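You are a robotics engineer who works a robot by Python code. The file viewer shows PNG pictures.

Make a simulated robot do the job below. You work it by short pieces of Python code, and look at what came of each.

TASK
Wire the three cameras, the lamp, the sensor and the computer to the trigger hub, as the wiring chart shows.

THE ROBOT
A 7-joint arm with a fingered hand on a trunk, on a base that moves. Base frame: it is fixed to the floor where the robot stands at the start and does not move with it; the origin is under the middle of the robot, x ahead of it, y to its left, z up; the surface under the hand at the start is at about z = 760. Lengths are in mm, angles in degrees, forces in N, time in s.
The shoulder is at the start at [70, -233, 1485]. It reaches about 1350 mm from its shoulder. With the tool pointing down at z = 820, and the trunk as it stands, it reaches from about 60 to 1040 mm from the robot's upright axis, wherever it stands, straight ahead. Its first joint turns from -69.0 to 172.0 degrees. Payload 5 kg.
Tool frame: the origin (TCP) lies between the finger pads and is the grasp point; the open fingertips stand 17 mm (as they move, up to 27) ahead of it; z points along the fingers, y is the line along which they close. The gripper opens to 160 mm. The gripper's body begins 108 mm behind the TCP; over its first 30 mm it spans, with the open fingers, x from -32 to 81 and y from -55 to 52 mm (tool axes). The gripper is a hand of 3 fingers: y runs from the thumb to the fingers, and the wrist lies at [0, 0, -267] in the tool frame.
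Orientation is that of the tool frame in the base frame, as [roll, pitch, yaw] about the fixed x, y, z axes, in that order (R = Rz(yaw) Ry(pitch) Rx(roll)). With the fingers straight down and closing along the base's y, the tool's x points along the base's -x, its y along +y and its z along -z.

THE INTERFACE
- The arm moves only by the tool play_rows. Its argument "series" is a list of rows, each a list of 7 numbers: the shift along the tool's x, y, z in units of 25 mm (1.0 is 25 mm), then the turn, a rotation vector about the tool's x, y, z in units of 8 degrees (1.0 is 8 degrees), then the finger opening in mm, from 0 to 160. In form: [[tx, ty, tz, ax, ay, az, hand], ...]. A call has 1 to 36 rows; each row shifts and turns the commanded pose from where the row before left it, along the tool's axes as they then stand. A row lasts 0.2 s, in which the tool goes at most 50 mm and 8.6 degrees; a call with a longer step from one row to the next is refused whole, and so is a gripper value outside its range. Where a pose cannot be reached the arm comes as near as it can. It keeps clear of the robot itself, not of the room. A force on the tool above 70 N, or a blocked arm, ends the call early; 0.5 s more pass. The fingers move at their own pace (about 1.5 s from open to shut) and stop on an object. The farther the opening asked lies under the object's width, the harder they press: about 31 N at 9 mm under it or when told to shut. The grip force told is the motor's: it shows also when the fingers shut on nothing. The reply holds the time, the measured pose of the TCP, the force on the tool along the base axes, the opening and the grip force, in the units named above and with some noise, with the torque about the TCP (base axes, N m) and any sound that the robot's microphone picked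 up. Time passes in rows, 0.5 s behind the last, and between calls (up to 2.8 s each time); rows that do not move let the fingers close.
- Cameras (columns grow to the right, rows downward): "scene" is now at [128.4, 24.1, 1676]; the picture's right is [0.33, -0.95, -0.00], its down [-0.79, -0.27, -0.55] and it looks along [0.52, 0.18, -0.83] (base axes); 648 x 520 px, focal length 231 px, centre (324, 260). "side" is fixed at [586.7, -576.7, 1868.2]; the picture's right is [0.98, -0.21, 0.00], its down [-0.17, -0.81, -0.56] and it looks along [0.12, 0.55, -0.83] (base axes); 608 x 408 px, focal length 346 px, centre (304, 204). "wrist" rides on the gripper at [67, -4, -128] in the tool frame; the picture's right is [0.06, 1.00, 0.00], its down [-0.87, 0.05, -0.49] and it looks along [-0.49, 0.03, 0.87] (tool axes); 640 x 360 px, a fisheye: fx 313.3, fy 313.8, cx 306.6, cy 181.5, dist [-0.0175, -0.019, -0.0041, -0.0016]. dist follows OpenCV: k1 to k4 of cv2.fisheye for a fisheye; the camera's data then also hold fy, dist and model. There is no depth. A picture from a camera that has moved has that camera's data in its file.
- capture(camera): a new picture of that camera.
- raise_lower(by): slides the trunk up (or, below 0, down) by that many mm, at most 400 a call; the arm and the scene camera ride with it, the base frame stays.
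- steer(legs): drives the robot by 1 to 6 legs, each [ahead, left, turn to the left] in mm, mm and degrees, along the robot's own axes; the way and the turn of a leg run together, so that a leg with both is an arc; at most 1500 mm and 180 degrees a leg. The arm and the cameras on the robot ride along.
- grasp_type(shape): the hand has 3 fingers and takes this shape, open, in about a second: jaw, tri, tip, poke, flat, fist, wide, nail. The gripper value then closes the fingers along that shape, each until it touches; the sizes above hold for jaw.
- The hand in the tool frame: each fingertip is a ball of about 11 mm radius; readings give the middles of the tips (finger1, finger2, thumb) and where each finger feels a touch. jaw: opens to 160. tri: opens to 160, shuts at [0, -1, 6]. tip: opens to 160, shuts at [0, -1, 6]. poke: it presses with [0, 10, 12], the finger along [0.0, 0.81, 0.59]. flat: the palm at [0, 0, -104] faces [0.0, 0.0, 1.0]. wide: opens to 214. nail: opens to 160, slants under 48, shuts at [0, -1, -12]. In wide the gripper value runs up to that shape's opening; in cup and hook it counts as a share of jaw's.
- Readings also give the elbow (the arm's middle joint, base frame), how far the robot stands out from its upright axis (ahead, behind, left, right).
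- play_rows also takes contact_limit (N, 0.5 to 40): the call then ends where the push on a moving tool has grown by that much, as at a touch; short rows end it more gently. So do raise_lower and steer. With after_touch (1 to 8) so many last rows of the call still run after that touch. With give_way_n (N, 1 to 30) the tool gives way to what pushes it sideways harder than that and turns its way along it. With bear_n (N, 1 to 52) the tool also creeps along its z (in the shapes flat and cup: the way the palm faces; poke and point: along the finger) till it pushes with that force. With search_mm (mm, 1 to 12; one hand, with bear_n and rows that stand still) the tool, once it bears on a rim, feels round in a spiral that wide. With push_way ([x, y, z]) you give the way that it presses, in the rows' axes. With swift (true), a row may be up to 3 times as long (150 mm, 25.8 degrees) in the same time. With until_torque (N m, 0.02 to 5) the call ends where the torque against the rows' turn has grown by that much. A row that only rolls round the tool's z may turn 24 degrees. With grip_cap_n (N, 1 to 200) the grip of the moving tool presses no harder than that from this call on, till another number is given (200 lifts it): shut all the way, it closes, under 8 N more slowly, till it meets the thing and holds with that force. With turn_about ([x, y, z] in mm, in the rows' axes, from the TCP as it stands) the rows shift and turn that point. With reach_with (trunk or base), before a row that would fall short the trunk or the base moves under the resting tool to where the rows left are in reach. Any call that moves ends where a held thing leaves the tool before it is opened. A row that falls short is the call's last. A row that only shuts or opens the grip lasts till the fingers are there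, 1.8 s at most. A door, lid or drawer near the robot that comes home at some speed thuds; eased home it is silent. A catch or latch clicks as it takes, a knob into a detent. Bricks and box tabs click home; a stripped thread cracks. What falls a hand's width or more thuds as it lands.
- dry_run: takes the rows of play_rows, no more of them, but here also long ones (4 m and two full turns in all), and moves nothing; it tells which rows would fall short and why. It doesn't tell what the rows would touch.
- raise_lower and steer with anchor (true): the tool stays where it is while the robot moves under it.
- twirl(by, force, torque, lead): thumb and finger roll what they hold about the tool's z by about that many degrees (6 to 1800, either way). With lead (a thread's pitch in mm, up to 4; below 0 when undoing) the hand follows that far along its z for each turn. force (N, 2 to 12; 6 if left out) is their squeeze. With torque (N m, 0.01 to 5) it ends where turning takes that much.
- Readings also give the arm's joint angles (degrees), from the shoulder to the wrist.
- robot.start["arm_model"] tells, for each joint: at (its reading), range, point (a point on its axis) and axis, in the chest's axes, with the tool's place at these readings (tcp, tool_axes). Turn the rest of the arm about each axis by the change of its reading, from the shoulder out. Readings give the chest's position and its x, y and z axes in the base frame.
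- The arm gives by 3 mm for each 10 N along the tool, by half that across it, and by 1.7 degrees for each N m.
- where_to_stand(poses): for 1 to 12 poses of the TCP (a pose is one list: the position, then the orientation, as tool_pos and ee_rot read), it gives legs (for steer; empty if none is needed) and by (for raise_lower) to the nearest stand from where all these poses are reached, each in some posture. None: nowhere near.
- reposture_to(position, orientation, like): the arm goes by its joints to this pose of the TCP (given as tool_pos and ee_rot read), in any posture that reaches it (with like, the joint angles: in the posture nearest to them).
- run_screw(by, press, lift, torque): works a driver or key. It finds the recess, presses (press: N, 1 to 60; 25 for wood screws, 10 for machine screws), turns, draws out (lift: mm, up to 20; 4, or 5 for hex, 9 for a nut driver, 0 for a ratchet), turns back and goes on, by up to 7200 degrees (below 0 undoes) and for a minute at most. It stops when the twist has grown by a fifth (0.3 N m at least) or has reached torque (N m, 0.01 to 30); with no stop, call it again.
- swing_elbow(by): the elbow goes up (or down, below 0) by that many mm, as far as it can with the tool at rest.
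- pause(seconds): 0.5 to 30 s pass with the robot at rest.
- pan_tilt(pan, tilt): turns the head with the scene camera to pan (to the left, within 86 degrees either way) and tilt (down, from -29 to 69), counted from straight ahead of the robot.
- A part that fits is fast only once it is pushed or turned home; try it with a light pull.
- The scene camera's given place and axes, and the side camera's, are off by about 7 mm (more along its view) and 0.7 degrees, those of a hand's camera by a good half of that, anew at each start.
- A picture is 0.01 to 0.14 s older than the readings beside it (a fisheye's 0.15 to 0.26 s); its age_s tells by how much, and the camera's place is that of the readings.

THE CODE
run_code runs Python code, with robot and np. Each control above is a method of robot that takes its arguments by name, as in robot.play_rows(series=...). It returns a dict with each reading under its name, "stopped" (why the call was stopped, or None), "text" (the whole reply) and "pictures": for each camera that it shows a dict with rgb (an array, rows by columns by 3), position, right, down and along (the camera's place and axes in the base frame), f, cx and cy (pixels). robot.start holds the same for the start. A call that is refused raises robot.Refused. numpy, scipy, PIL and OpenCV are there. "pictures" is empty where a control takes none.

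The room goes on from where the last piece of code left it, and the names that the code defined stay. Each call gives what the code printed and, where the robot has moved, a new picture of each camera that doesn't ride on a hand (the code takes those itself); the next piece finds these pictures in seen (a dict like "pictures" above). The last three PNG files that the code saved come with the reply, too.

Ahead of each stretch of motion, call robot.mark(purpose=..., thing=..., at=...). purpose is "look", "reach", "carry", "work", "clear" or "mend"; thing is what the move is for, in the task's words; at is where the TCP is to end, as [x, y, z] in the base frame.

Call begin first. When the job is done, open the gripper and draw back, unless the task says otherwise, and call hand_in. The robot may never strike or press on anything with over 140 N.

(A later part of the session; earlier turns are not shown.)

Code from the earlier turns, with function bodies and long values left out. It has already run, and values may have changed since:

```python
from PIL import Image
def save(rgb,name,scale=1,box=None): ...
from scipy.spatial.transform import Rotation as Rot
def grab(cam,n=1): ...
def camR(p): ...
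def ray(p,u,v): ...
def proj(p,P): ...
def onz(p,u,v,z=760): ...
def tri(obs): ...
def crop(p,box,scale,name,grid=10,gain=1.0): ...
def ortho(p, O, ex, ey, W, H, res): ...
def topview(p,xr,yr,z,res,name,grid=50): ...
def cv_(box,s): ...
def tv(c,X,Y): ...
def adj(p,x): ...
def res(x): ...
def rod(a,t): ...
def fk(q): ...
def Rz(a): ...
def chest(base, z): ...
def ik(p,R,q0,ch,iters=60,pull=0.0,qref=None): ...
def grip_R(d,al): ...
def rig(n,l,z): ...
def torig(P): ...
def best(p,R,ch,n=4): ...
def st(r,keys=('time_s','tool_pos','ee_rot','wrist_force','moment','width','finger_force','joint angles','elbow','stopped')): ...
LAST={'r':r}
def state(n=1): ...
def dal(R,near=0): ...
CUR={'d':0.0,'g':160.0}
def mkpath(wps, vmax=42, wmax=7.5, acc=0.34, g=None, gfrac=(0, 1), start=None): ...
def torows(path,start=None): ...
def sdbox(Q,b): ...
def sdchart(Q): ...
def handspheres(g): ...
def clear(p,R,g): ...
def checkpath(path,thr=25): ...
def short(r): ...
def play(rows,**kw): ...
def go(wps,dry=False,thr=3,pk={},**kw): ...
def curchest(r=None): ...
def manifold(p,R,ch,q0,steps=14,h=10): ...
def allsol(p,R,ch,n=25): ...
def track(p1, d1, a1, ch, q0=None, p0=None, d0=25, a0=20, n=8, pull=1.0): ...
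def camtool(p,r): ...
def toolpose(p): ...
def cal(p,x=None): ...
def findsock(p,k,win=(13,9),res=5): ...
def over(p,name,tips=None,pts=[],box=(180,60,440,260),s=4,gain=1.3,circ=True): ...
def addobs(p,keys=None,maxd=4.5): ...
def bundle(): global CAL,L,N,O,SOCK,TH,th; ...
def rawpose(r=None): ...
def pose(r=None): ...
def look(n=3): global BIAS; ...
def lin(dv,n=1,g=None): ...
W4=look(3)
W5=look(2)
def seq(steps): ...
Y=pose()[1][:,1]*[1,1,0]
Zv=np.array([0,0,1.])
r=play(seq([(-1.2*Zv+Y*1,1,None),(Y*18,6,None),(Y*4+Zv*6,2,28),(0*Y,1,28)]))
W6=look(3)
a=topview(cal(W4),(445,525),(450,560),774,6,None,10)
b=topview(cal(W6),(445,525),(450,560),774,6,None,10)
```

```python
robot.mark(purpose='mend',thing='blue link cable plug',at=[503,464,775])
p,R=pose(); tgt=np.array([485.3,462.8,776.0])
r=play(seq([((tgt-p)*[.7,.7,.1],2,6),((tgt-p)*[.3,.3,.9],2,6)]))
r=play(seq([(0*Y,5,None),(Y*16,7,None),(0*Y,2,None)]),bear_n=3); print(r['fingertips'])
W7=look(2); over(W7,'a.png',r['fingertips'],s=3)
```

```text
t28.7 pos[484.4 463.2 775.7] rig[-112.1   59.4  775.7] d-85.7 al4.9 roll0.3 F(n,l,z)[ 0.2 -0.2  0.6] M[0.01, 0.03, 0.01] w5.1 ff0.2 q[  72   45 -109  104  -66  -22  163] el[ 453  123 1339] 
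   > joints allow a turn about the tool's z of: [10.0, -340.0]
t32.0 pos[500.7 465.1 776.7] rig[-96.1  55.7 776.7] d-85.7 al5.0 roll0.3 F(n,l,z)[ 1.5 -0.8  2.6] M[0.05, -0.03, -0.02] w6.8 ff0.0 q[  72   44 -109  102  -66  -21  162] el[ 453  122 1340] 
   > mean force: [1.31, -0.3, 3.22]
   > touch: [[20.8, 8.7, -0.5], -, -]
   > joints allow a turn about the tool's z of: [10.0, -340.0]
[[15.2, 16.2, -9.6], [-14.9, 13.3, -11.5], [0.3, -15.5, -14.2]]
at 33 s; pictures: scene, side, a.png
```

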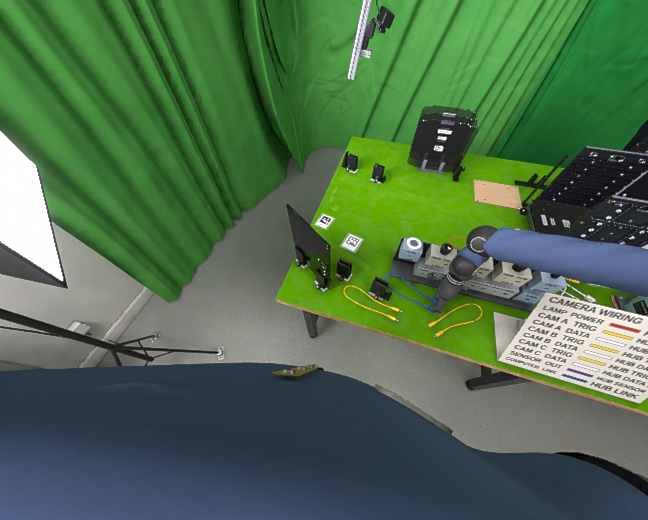

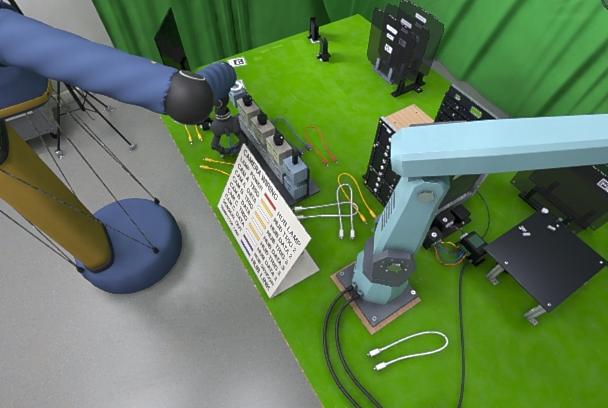

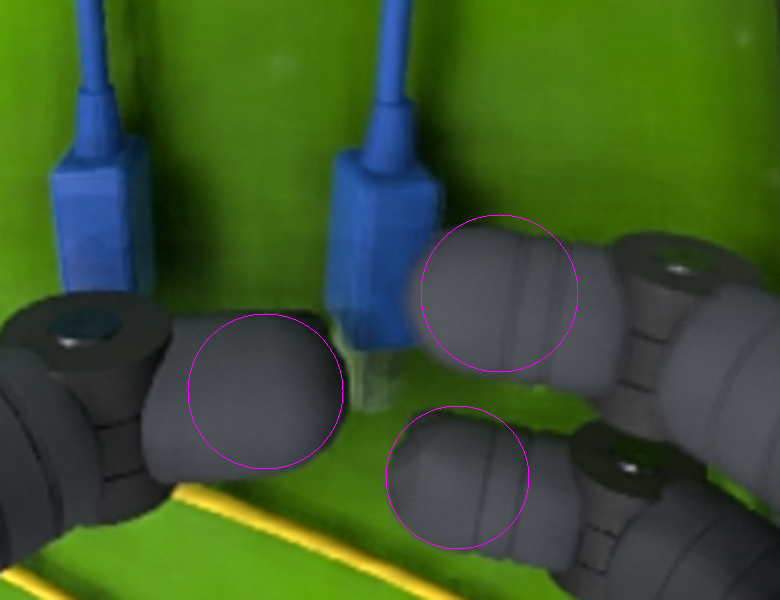

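```python
def Rfull(d,al,roll=0):
    return rod([np.cos(np.radians(d)),np.sin(np.radians(d)),0],np.radians(roll))@grip_R(d,al)
def rowsto(pts,start=None):
    # pts: (pos,R,opening,nrows): straight pieces
    p,R=start or pose(); g=CUR['g']; path=[]
    for q,Rq,g1,n in pts:
        g1=g if g1 is None else g1; Rq=R if Rq is None else Rq; rv=Rot.from_matrix(R.T@Rq).as_rotvec(); q=np.asarray(q,float)
        path+=[(p+(q-p)*(i+1)/n,R@Rot.from_rotvec(rv*(i+1)/n).as_matrix(),g+(g1-g)*(i+1)/n) for i in range(n)]
        p,R,g=q,Rq,g1
    return torows(path,start)
W7=look(1)
Rr=Rfull(-85.5,5,6); thb=Rr@np.array([0,-20.6,-12.8]); p,R=pose()
T=lambda x,z:np.array([x,478.0+(x-497)*0.08,z])-thb
print(T(480,777.5),p)
rows=rowsto([(p+[0,3,5],None,16,2),(T(480,788),Rr,18,3),(T(480,777.7),Rr,18,3),(T(481,777.7),Rr,18,1),(T(488,781),Rr,18,3),(T(494,783),Rr,18,2),(T(499,783.5),Rr,18,2)])
r=play(rows,contact_limit=8)
W8=look(2); over(W8,'a.png',r['fingertips'],s=3)
```

```text
[501.84028862 477.23982485 766.97184712] [501.91490866 465.34730343 776.99503128]
t34.9 pos[502.4 477.8 774.2] rig[-90.2  67.1 774.2] d-85.3 al4.8 roll5.8 F(n,l,z)[0.5 0.4 1.8] M[0.03, 0.1, -0.05] w18.4 ff0.2 q[  71   44 -109  104  -65  -28  164] el[ 456  128 1333] STOP:stopped in row 8: the force on the tool changed by as much as was asked; the commanded pose now lies on the row's line, as far along as the tool got
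   > touch: [-, -, [0.5, -37.5, -6.3]]
   > joints allow a turn about the tool's z of: [10.0, -340.0]
   > stopped in row 8: the force on the tool changed by as much as was asked; the commanded pose now lies on the row's line, as far along as the tool got
at 35 s; pictures: scene, side, a.png
```

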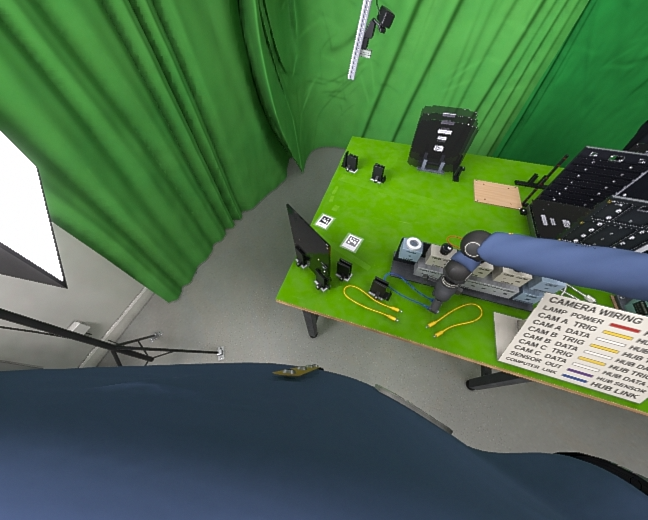

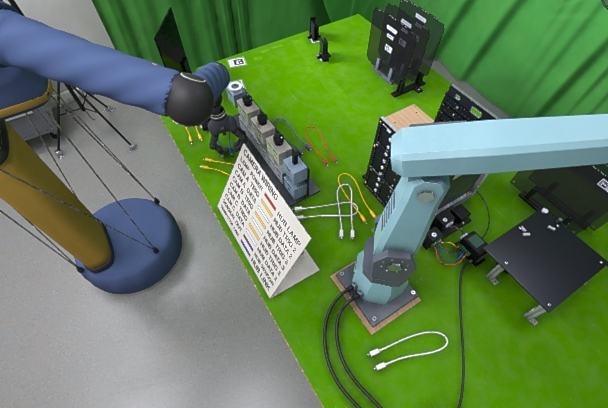

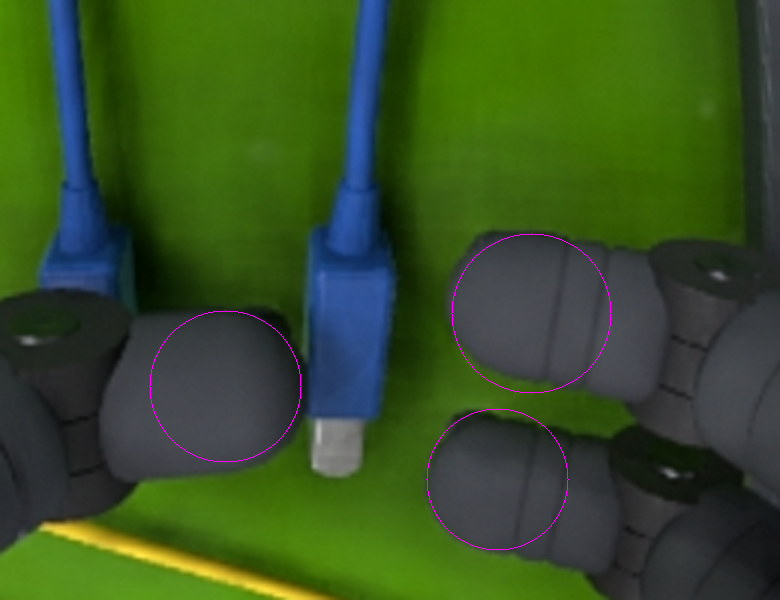

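```python
robot.mark(purpose='mend',thing='blue link cable plug',at=[475,478,812])
r=go([([498,478,790],-85.5,5,3),([475,478,812],-85.5,5)])
r=robot.grasp_type(shape='jaw'); LAST['r']=r; CUR['g']=160.; short(r)
robot.mark(purpose='reach',thing='blue link cable plug',at=[500,478,783])
r=play(rowsto([([478,478,812],None,90,3),([499,478,800],Rfull(-85.5,5),18,5),([499,478,800],None,18,1)])); print(r['fingertips'])
W9=look(2); over(W9,'a.png',r['fingertips'],box=(0,0,640,360),s=2)
```

```text
t35.9 pos[474.5 478.9 813.1] rig[-116.1   77.6  813.1] d-85.8 al5.0 roll0.4 F(n,l,z)[-0.2  0.2 -0.2] M[0.02, -0.07, 0.0] w18.4 ff0.3 q[  73   45 -107  108  -70  -22  167] el[ 454  121 1348] 
   > joints allow a turn about the tool's z of: [0.0, -350.0]
t36.8 pos[474.9 479.2 813.6] rig[-115.6   77.7  813.6] d-85.8 al5.1 roll0.3 F(n,l,z)[0.8 0.4 0.1] M[-0.01, 0.0, 0.01] w157.4 ff0.1 q[  73   45 -107  108  -71  -22  167] el[ 454  122 1348] 
t39.1 pos[497.9 476.5 796.1] rig[-94.9  67.4 796.1] d-85.3 al5.0 roll-0.0 F(n,l,z)[1.  0.6 0.1] M[-0.03, 0.01, 0.03] w31.1 ff1.5 q[  73   44 -108  104  -69  -20  164] el[ 458  130 1344] 
   > joints allow a turn about the tool's z of: [10.0, -340.0]
[[15.3, 23.6, 7.3], [-14.9, 22.9, 7.0], [0.1, -34.0, 5.0]]
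at 39 s; pictures: scene, side, a.png
```

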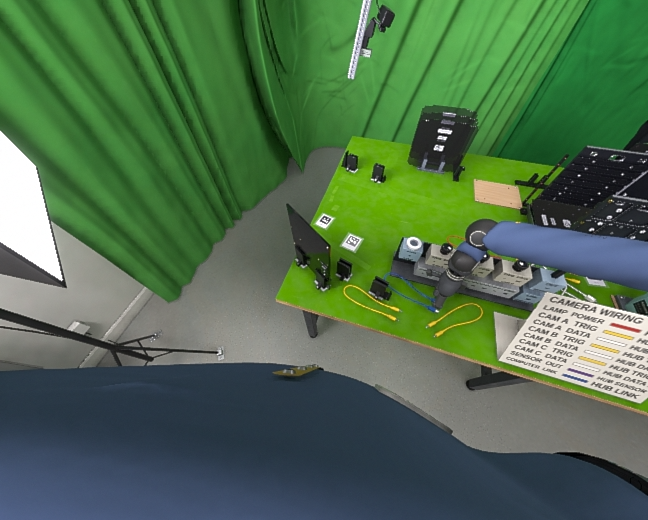

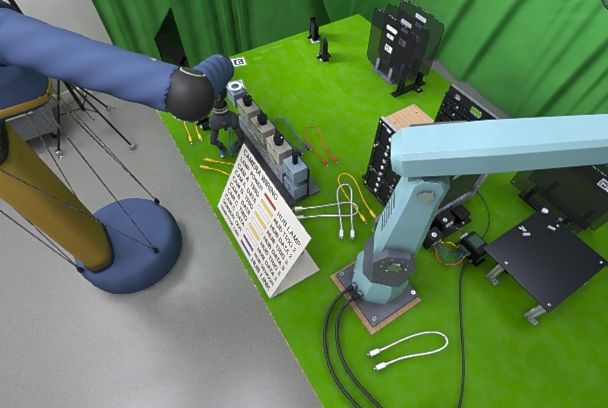

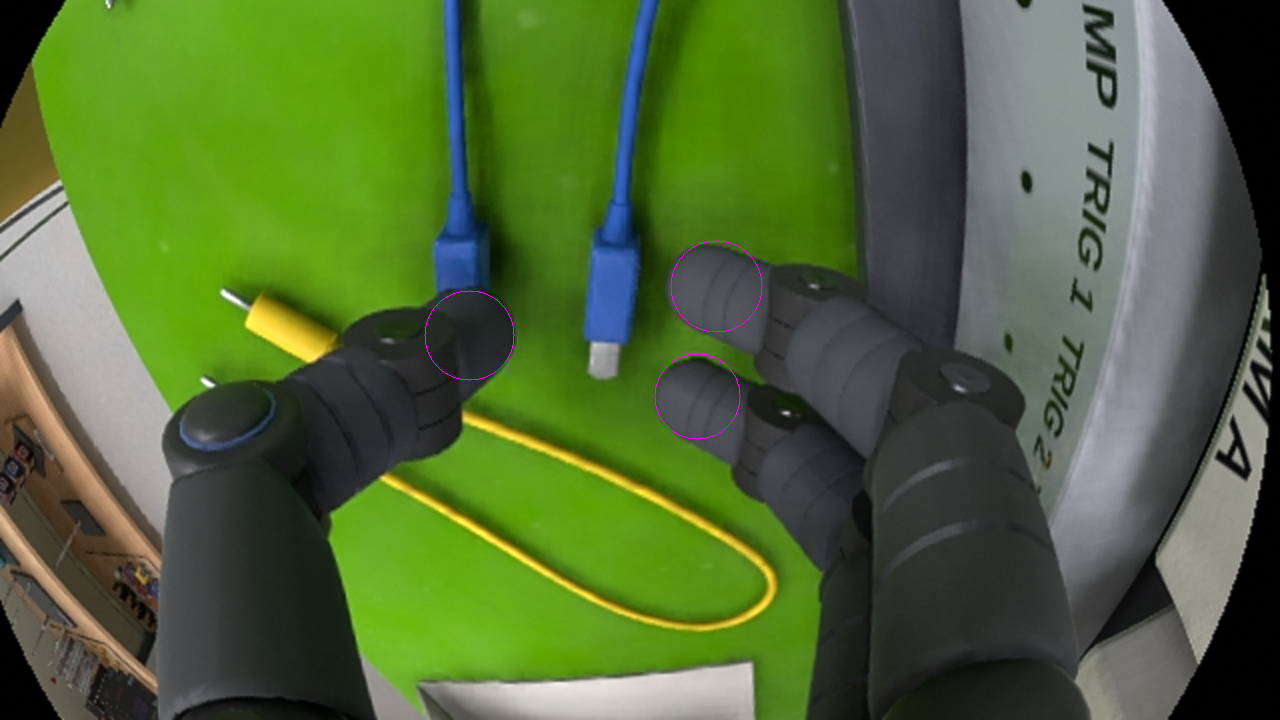

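```python
def rest(s=0.5):
    r=robot.pause(seconds=s); LAST['r']=r; short(r); return r
r=rest(); print(r['fingertips'])
W9=look(3); over(W9,'a.png',r['fingertips'],box=(80,80,520,280),s=3,gain=1.6)
topview(cal(W9),(445,525),(450,560),774,6,'b.png',10)
def bptool(p,uv,xx):
    q=cal(p); t,R=q['tool']; d_=R.T@ray(q,*uv); o=R.T@(q['position']-t); return (o+d_*(xx-o[0])/d_[0]).round(1)
```

```text
t39.8 pos[499.2 476.  796.2] rig[-93.8  66.4 796.2] d-85.4 al5.0 roll-0.0 F(n,l,z)[-0.5 -0.4  0.1] M[0.01, 0.0, 0.02] w18.0 ff0.0 q[  73   44 -108  104  -69  -20  164] el[ 458  130 1344] 
   > mean force: [0.25, 0.05, 0.3]
[[15.3, 16.8, 5.7], [-14.9, 17.1, 5.7], [0.1, -18.5, 4.5]]
at 40 s; pictures: scene, side, a.png, b.png
```

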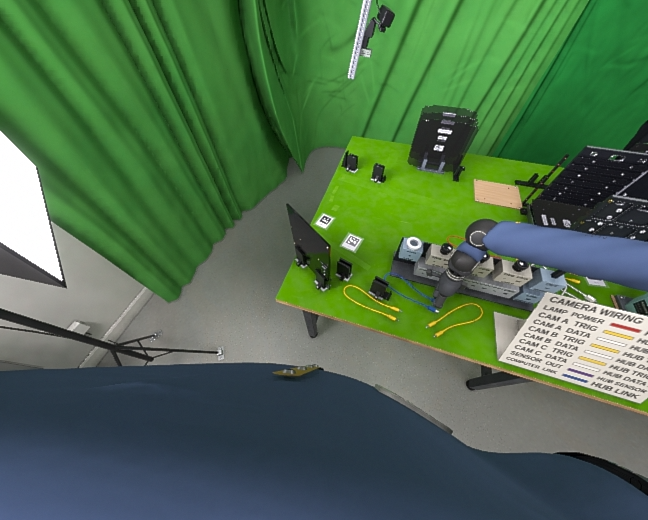

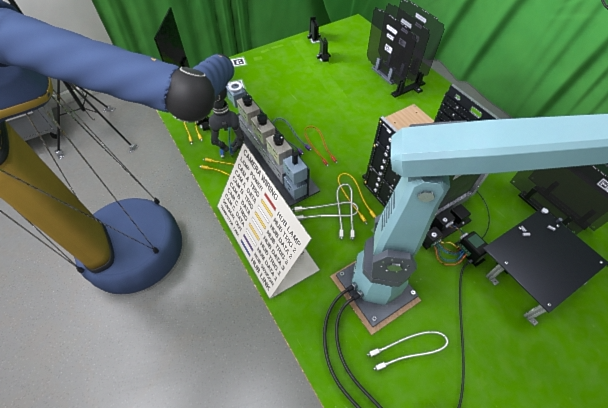

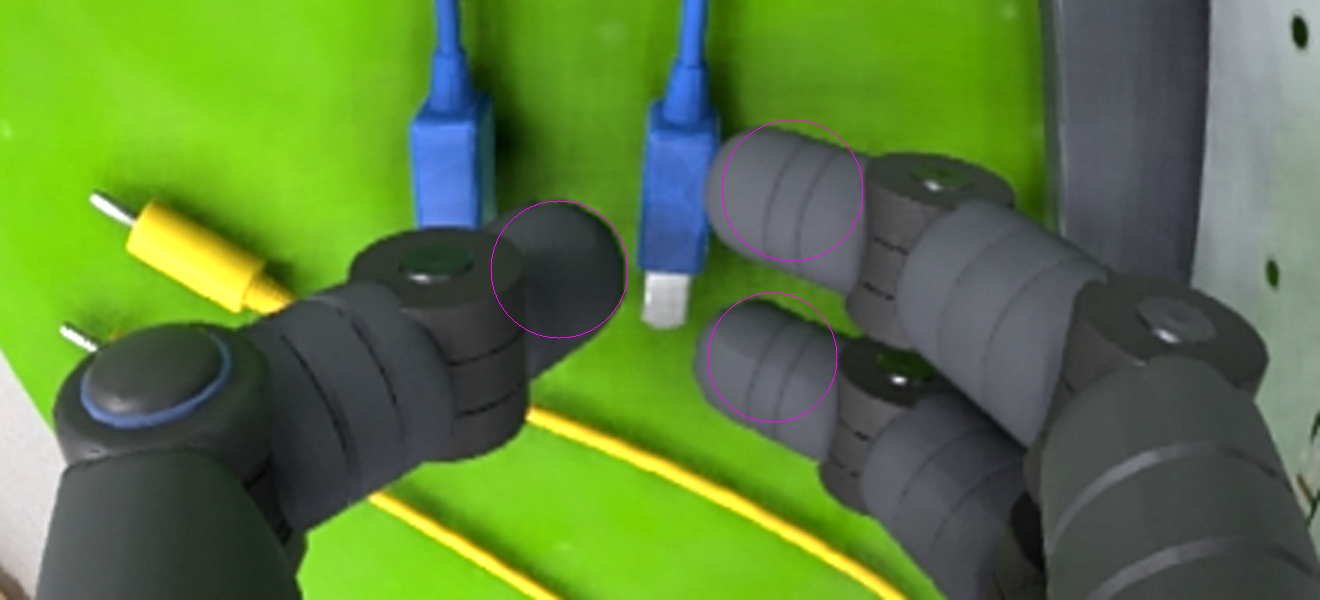

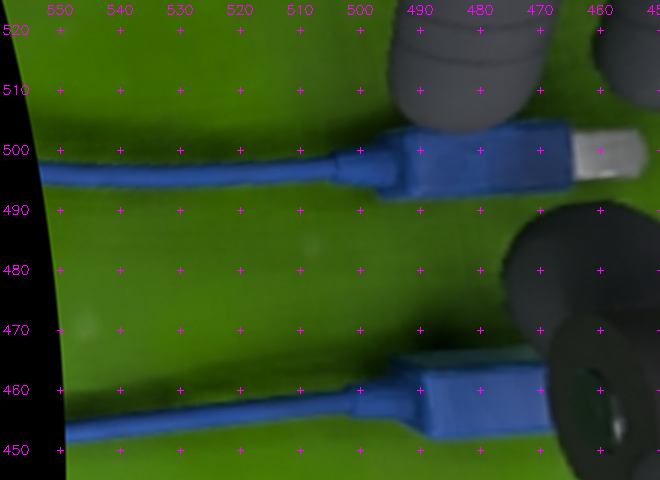

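```python
c3=cv_((80,80),3)
for nm,uv,xx in(('f1 dip',(935,178),25),('f1 pip',(1176,322),27),('th dip',(437,263),12),('th pip',(155,378),15)): print(nm,bptool(W9,c3(*uv),xx))
r=rest(); print(r['fingertips'])
W9=look(3); over(W9,'a.png',r['fingertips'],box=(180,80,440,260),s=3,gain=1.6)
```

```text
f1 dip [25.  34.  -9.6]
f1 pip [ 27.   51.2 -50. ]
th dip [ 12.  -32.5 -17.9]
th pip [ 15.  -56.8 -52.8]
t40.3 pos[499.1 476.  796.3] rig[-93.9  66.4 796.3] d-85.4 al5.0 roll-0.0 F(n,l,z)[ 0.5 -0.2 -0.6] M[0.01, 0.01, -0.01] w18.4 ff0.1 q[  73   44 -108  104  -69  -20  164] el[ 458  130 1344] 
   > mean force: [-0.04, -0.16, -0.12]
[[16.1, 19.0, 5.3], [-15.7, 18.5, 5.8], [0.2, -21.3, 4.8]]
at 40 s; pictures: scene, side, a.png
```

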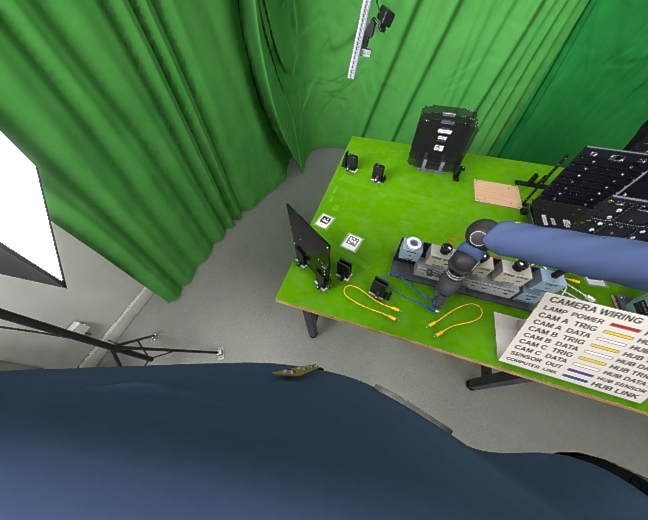

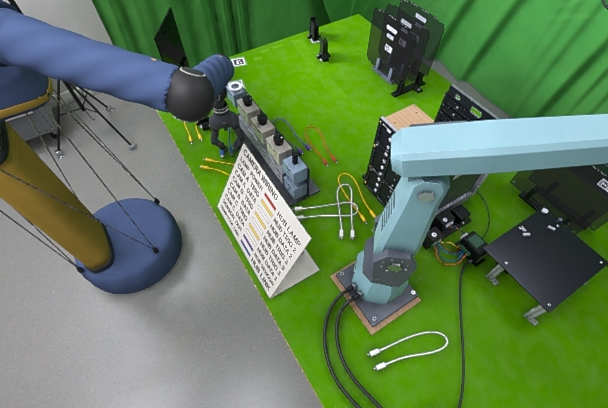

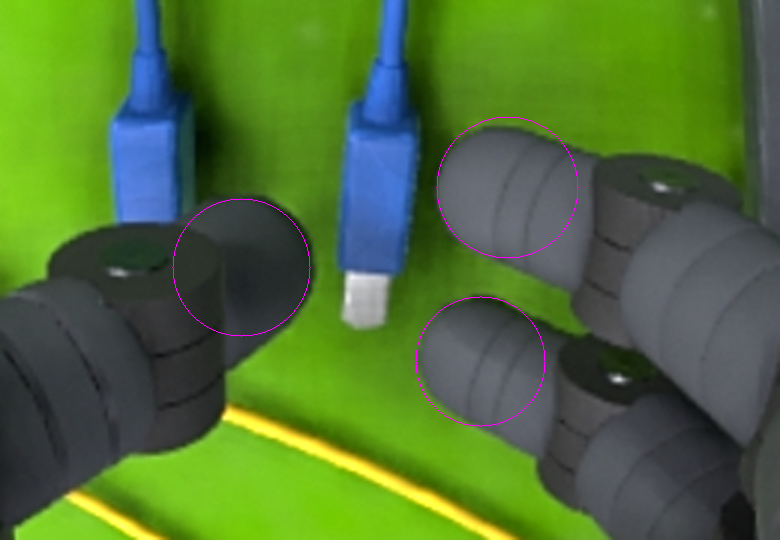

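```python
robot.mark(purpose='work',thing='blue link cable plug',at=[521,479,788])
Rr=Rfull(-85.5,5,3); thb=Rr@np.array([0,-21.3,4.8])
T=lambda x,z:np.array([x,478.0+(x-497)*0.08,z])-thb
rows=rowsto([(T(480.5,786),Rr,18,2),(T(480.5,776.5),Rr,18,3),(T(482,776.5),Rr,18,1),(T(489,780),Rr,18,3),(T(495,782),Rr,18,2),(T(501,782.5),Rr,18,2)])
r=play(rows,contact_limit=8)
W8=look(2); over(W8,'a.png',r['fingertips'],s=3)
```

```text
t43.2 pos[522.  480.7 789.3] rig[-70.8  63.  789.3] d-85.3 al5.2 roll2.7 F(n,l,z)[0.2 0.6 0.6] M[-0.02, 0.04, 0.01] w18.4 ff0.0 q[  72   44 -107  102  -68  -23  162] el[ 458  132 1338] 
   > touch: [-, -, [1.1, -17.4, 14.9]]
   > joints allow a turn about the tool's z of: [10.0, -340.0]
at 43 s; pictures: scene, side, a.png
```

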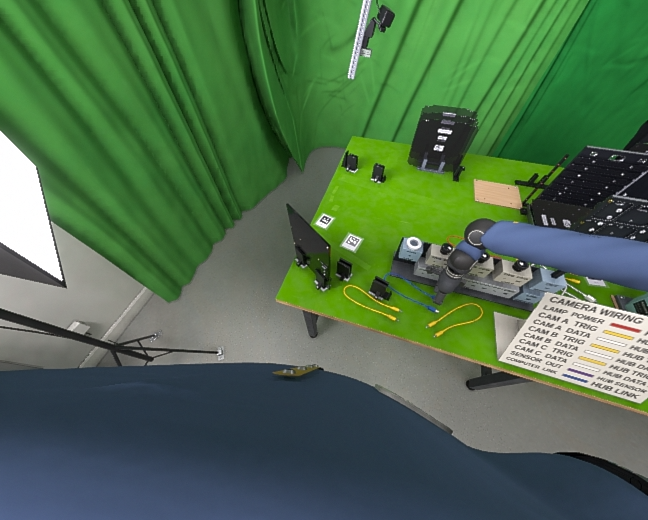

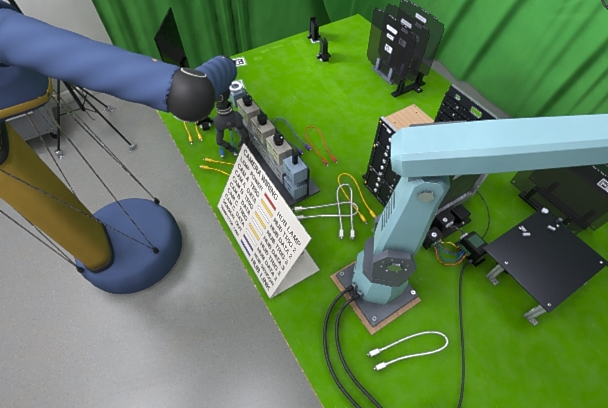

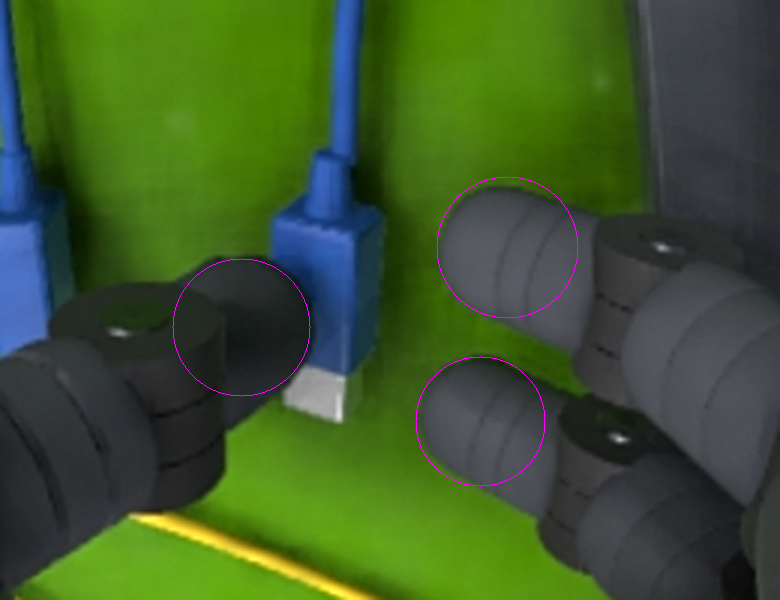

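```python
r=rest(1.0)
W8=look(3); over(W8,'a.png',None,box=(0,0,640,360),s=2,gain=1.3)
s=grab('scene',3); crop(s,(360,250,470,340),8,'b.png',0,1.2)
```

```text
t44.2 pos[520.9 480.6 788.1] rig[-71.9  63.3 788.1] d-85.3 al5.2 roll2.7 F(n,l,z)[-0.4 -0.6  1.3] M[0.03, -0.02, 0.01] w18.4 ff0.1 q[  72   44 -107  102  -68  -23  162] el[ 458  132 1338] 
   > mean force: [-0.25, -0.23, 0.92]
   > touch: [-, -, [1.2, -18.0, 14.9]]
at 44 s; pictures: scene, side, a.png, b.png
```

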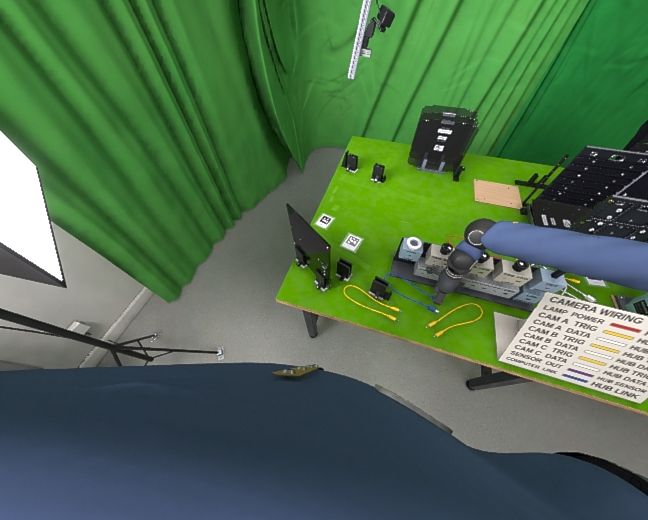

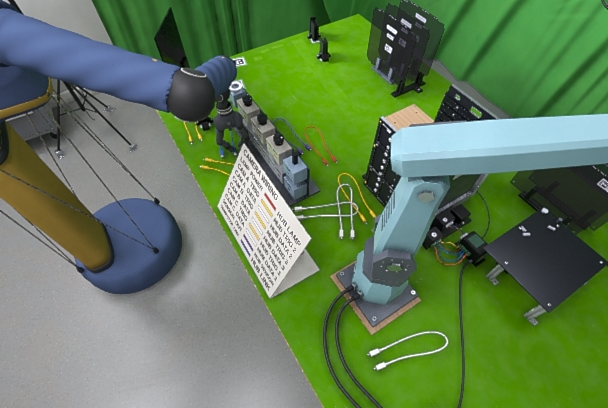

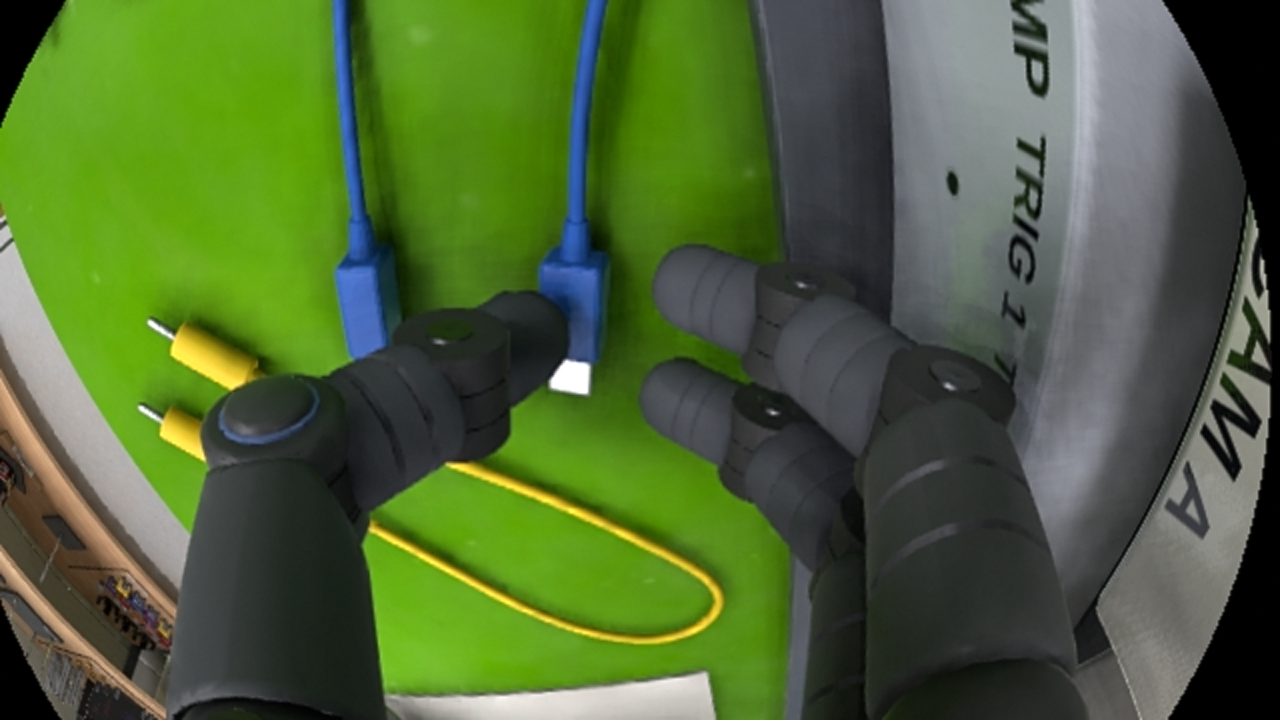

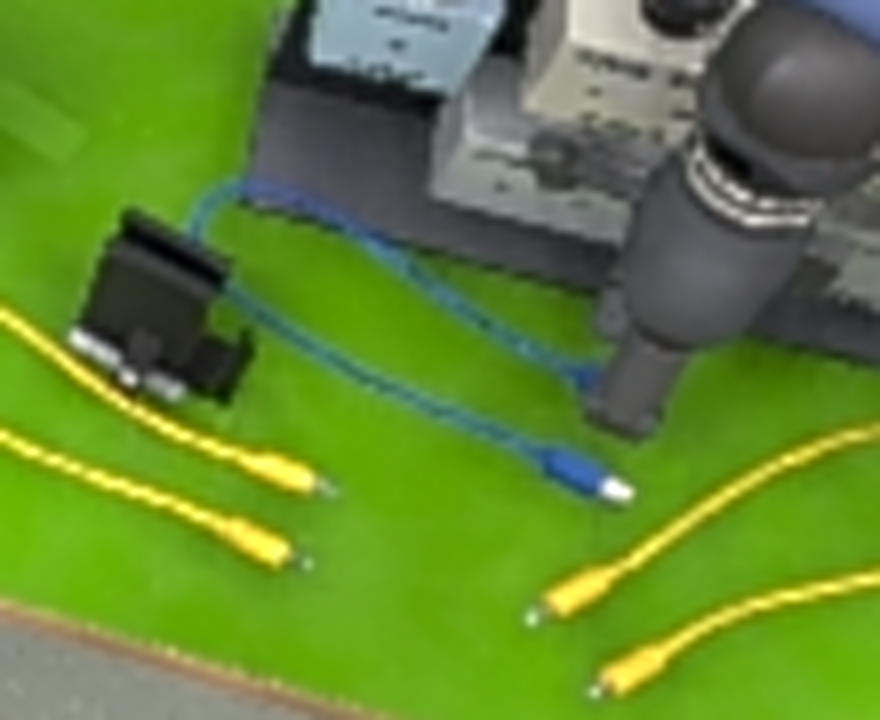

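```python
p,R=pose()
r=play(rowsto([(p+[0,0,-1],None,7,3),(p+[0,0,-3.5],None,7,3),(p+[0,0,-3.5],None,7,3)]))
Wa_=look(1); a=over(Wa_,None,None,box=(200,60,400,240),s=3)
r=play(rowsto([(p+[-2,0,3],None,14,3),(p+[-2,0,3],None,14,3)]))
Wb_=look(1); b=over(Wb_,None,None,box=(200,60,400,240),s=3)
Image.fromarray(np.hstack([a,b])).save('a.png')
```

```text
t46.5 pos[522.2 480.8 786.2] rig[-70.6  63.1 786.2] d-85.3 al5.2 roll2.6 F(n,l,z)[-2.   0.6  4.9] M[-0.02, 0.08, 0.0] w5.8 ff0.0 q[  72   44 -107  101  -68  -23  162] el[ 461  134 1340] 
   > mean force: [-1.71, -0.22, 5.51]
   > touch: [-, -, [0.6, -11.0, 13.3]]
   > joints allow a turn about the tool's z of: [10.0, -340.0]
t47.8 pos[517.3 481.  790.1] rig[-75.2  64.9 790.1] d-85.2 al5.3 roll2.9 F(n,l,z)[-0.6  0.5  0.6] M[0.02, 0.01, -0.02] w15.1 ff0.1 q[  72   44 -108  102  -67  -23  162] el[ 460  134 1341] 
   > mean force: [0.1, 0.21, -0.04]
   > joints allow a turn about the tool's z of: [10.0, -340.0]
at 48 s; pictures: scene, side, a.png
```

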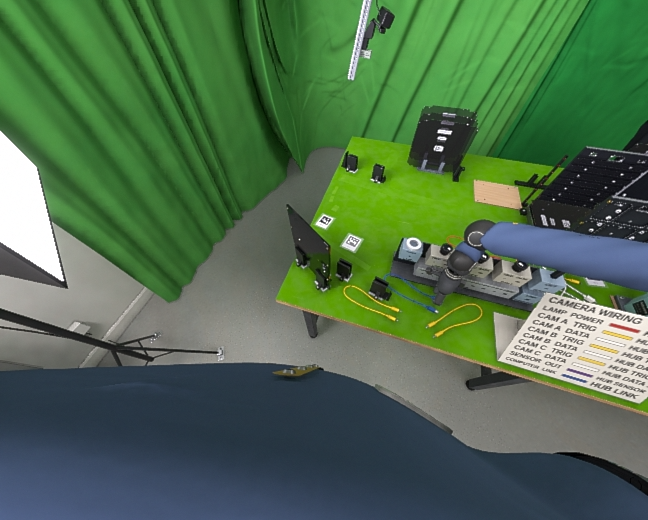

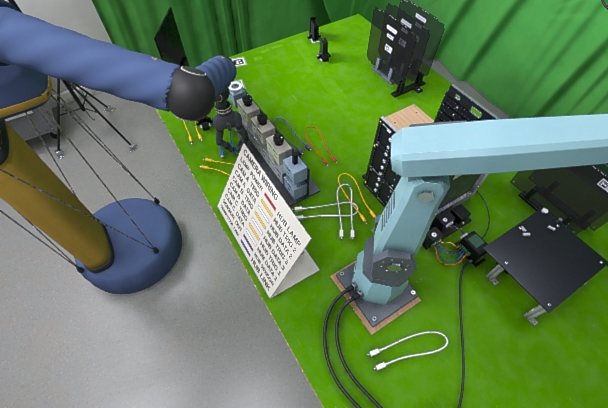

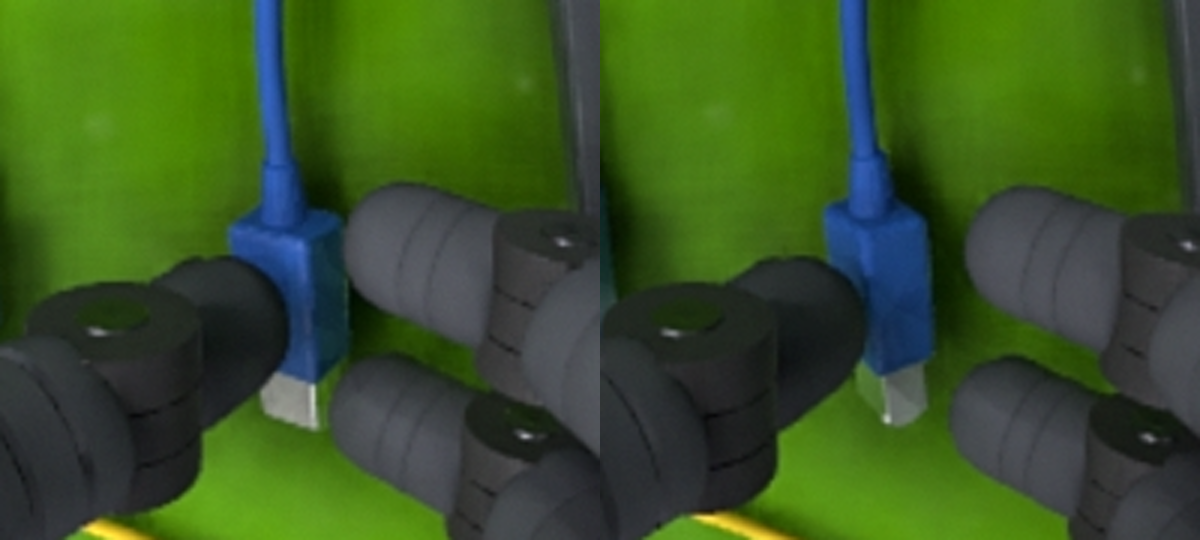

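```python
r=rest(0.5); a=over(look(1),None,None,box=(140,0,400,240),s=2)
r=rest(1.5); W8=look(2); b=over(W8,None,None,box=(140,0,400,240),s=2)
Image.fromarray(np.hstack([a,b])).save('a.png')
topview(cal(W8),(445,535),(440,560),772,6,'b.png',10)
```

```text
t48.3 pos[517.7 480.  790.2] rig[-75.1  63.8 790.2] d-85.2 al5.3 roll2.9 F(n,l,z)[0.1 0.1 0. ] M[0.02, 0.0, 0.03] w15.1 ff0.0 q[  72   44 -108  102  -67  -23  162] el[ 460  134 1341] 
   > mean force: [0.37, 0.26, -0.43]
t49.8 pos[517.6 480.  790.2] rig[-75.1  63.9 790.2] d-85.2 al5.3 roll2.9 F(n,l,z)[-1.  -0.1 -0.1] M[-0.02, -0.02, -0.02] w15.1 ff0.2 q[  72   44 -108  102  -67  -23  162] el[ 460  134 1341] 
   > mean force: [0.06, 0.22, 0.04]
at 50 s; pictures: scene, side, a.png, b.png
```

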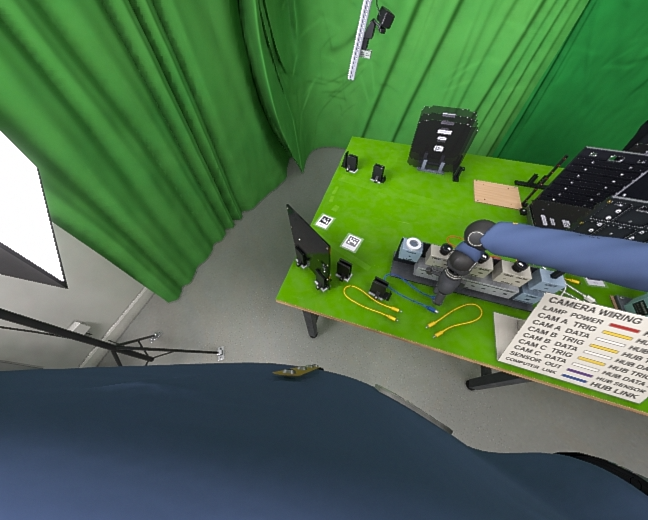

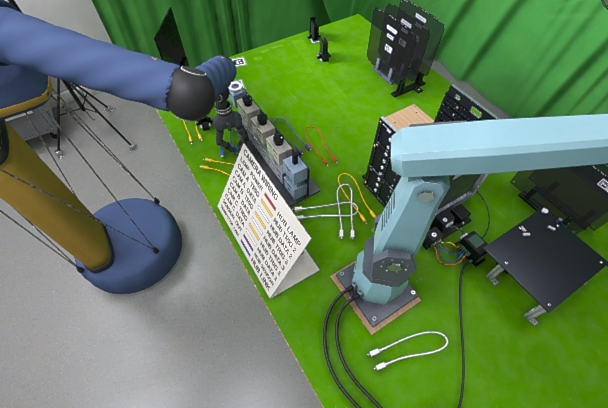

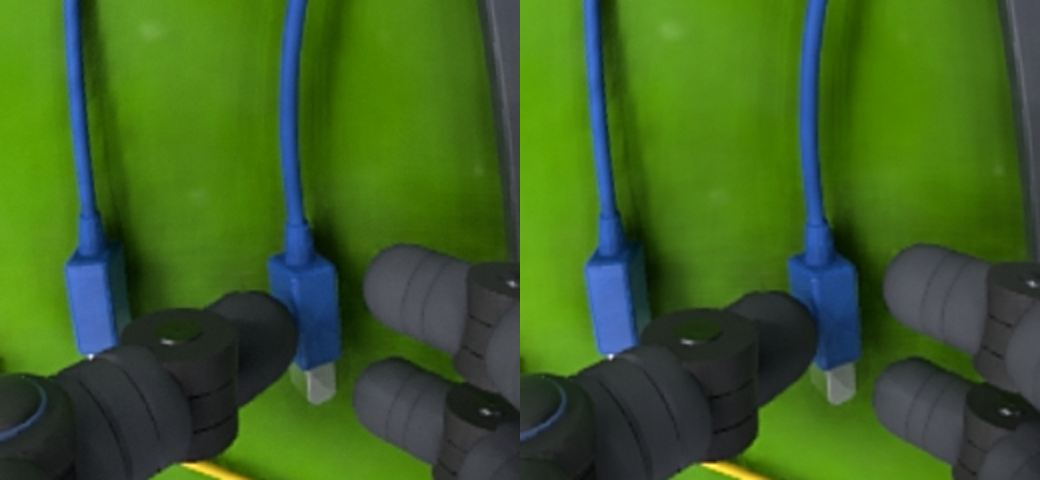

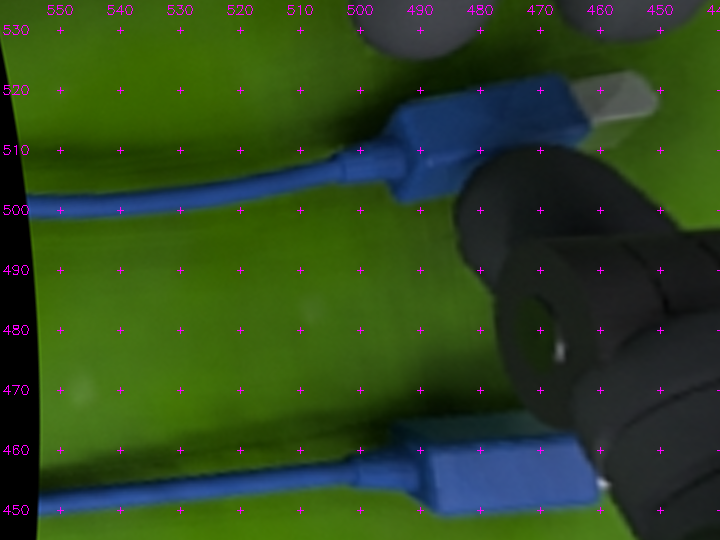

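```python
robot.mark(purpose='reach',thing='blue link cable plugs',at=[483,472,792])
p,R=pose()
r=play(rowsto([(p+[-6,-1,9],None,20,2),([482,472,800],Rfull(-84,3,2),24,4),([482,472,800],None,24,3)])); print(r['fingertips'])
W8=look(3); over(W8,'a.png',r['fingertips'],s=3)
topview(cal(W8),(445,535),(440,560),774.3,6,'b.png',10)
```

```text
t51.7 pos[483.1 471.8 801.2] rig[-110.3   68.   801.2] d-84.1 al2.8 roll1.7 F(n,l,z)[0.6 0.7 0.1] M[-0.01, 0.01, -0.01] w24.1 ff0.0 q[  72   47 -107  107  -66  -24  162] el[ 447  105 1344] 
   > mean force: [-0.09, 0.26, -0.2]
   > joints allow a turn about the tool's z of: [10.0, -340.0]
[[15.4, 21.9, 6.2], [-14.7, 22.7, 6.0], [-0.9, -24.6, 4.7]]
at 52 s; pictures: scene, side, a.png, b.png
```

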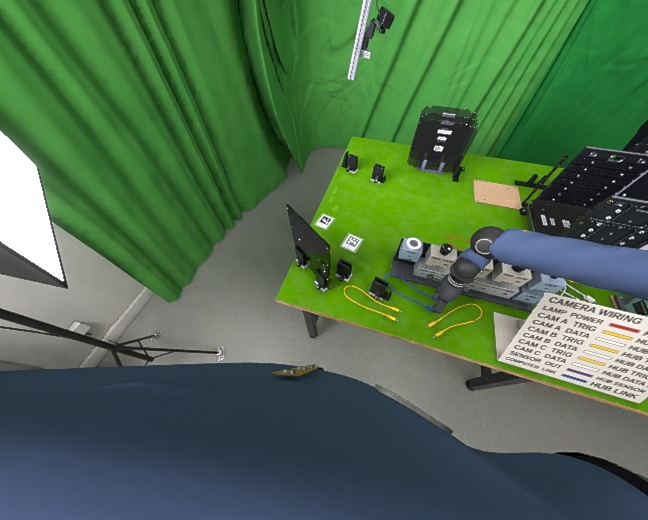

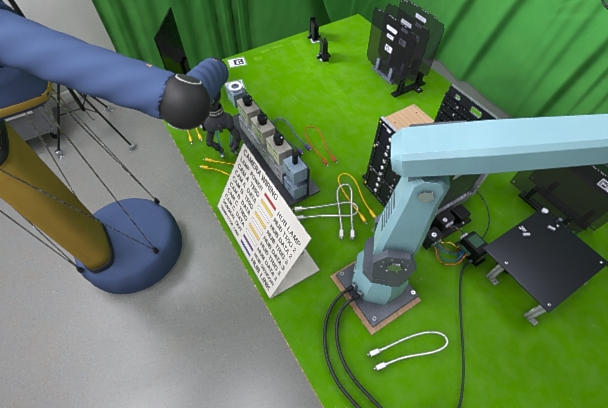

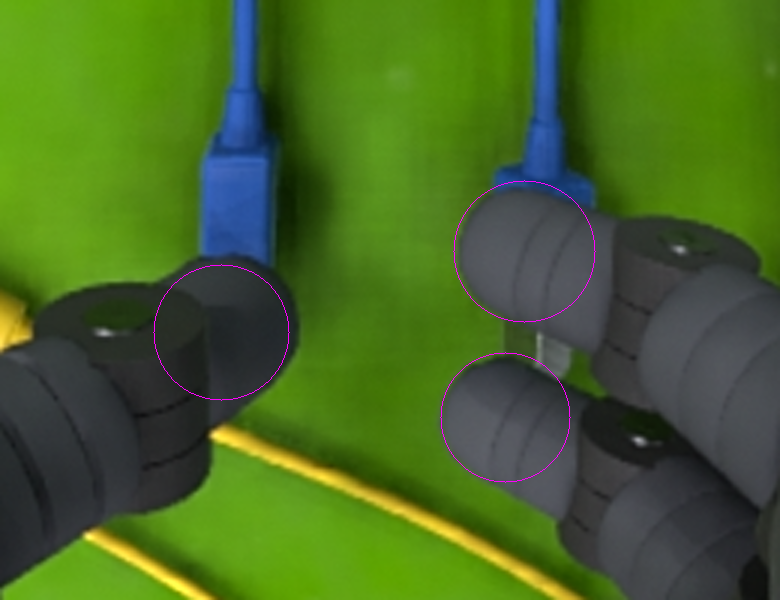

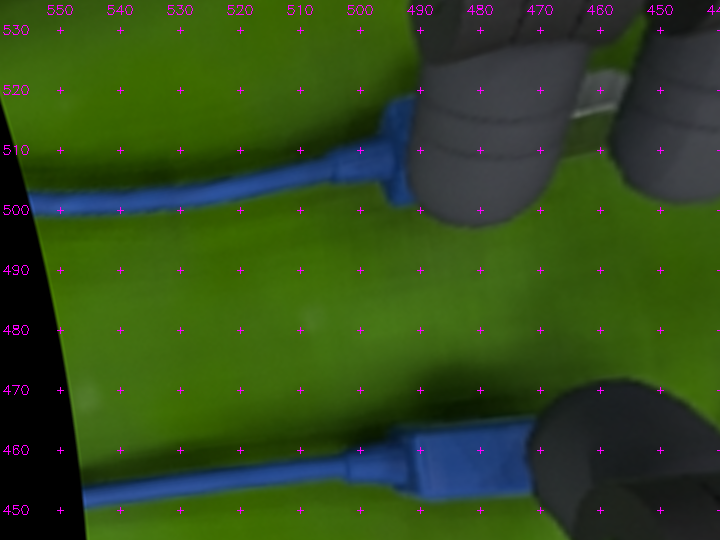

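```python
robot.mark(purpose='work',thing='blue link cable plug',at=[494,472,793])
p,R=pose(); f=p+R@np.array(r['fingertips'][0]); print(f,p+R@np.array(r['fingertips'][2]))
dz=786.3-f[2]; Y=R[:,1]*[1,1,0]
r=play(seq([(-Y*2+Zv*dz,3,24),(Y*18-Zv*1.0,6,24),(Y*2+Zv*5,2,24),(0*Y,2,24)]),contact_limit=10); print(r['fingertips'])
W8=look(2); over(W8,'a.png',r['fingertips'],s=3)
topview(cal(W8),(445,545),(440,560),771,6,'b.png',10)
```

```text
[503.76952428 489.14763754 793.32218619] [459.12832088 468.25472097 794.23815378]
t53.6 pos[486.9 472.4 795.7] rig[-106.6   67.2  795.7] d-84.0 al2.7 roll1.6 F(n,l,z)[-0.7  0.7  4.3] M[0.0, 0.14, 0.01] w24.4 ff0.0 q[  72   46 -108  107  -66  -23  162] el[ 445  108 1346] STOP:stopped in row 7: the force on the tool changed by as much as was asked; the commanded pose now lies on the row's line, as far along as the tool got
   > touch: [-, -, [7.2, -26.9, 18.4]]
   > joints allow a turn about the tool's z of: [10.0, -340.0]
   > stopped in row 7: the force on the tool changed by as much as was asked; the commanded pose now lies on the row's line, as far along as the tool got
[[15.4, 21.9, 6.2], [-14.7, 22.7, 6.0], [-0.9, -24.6, 4.7]]
at 54 s; pictures: scene, side, a.png, b.png
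```

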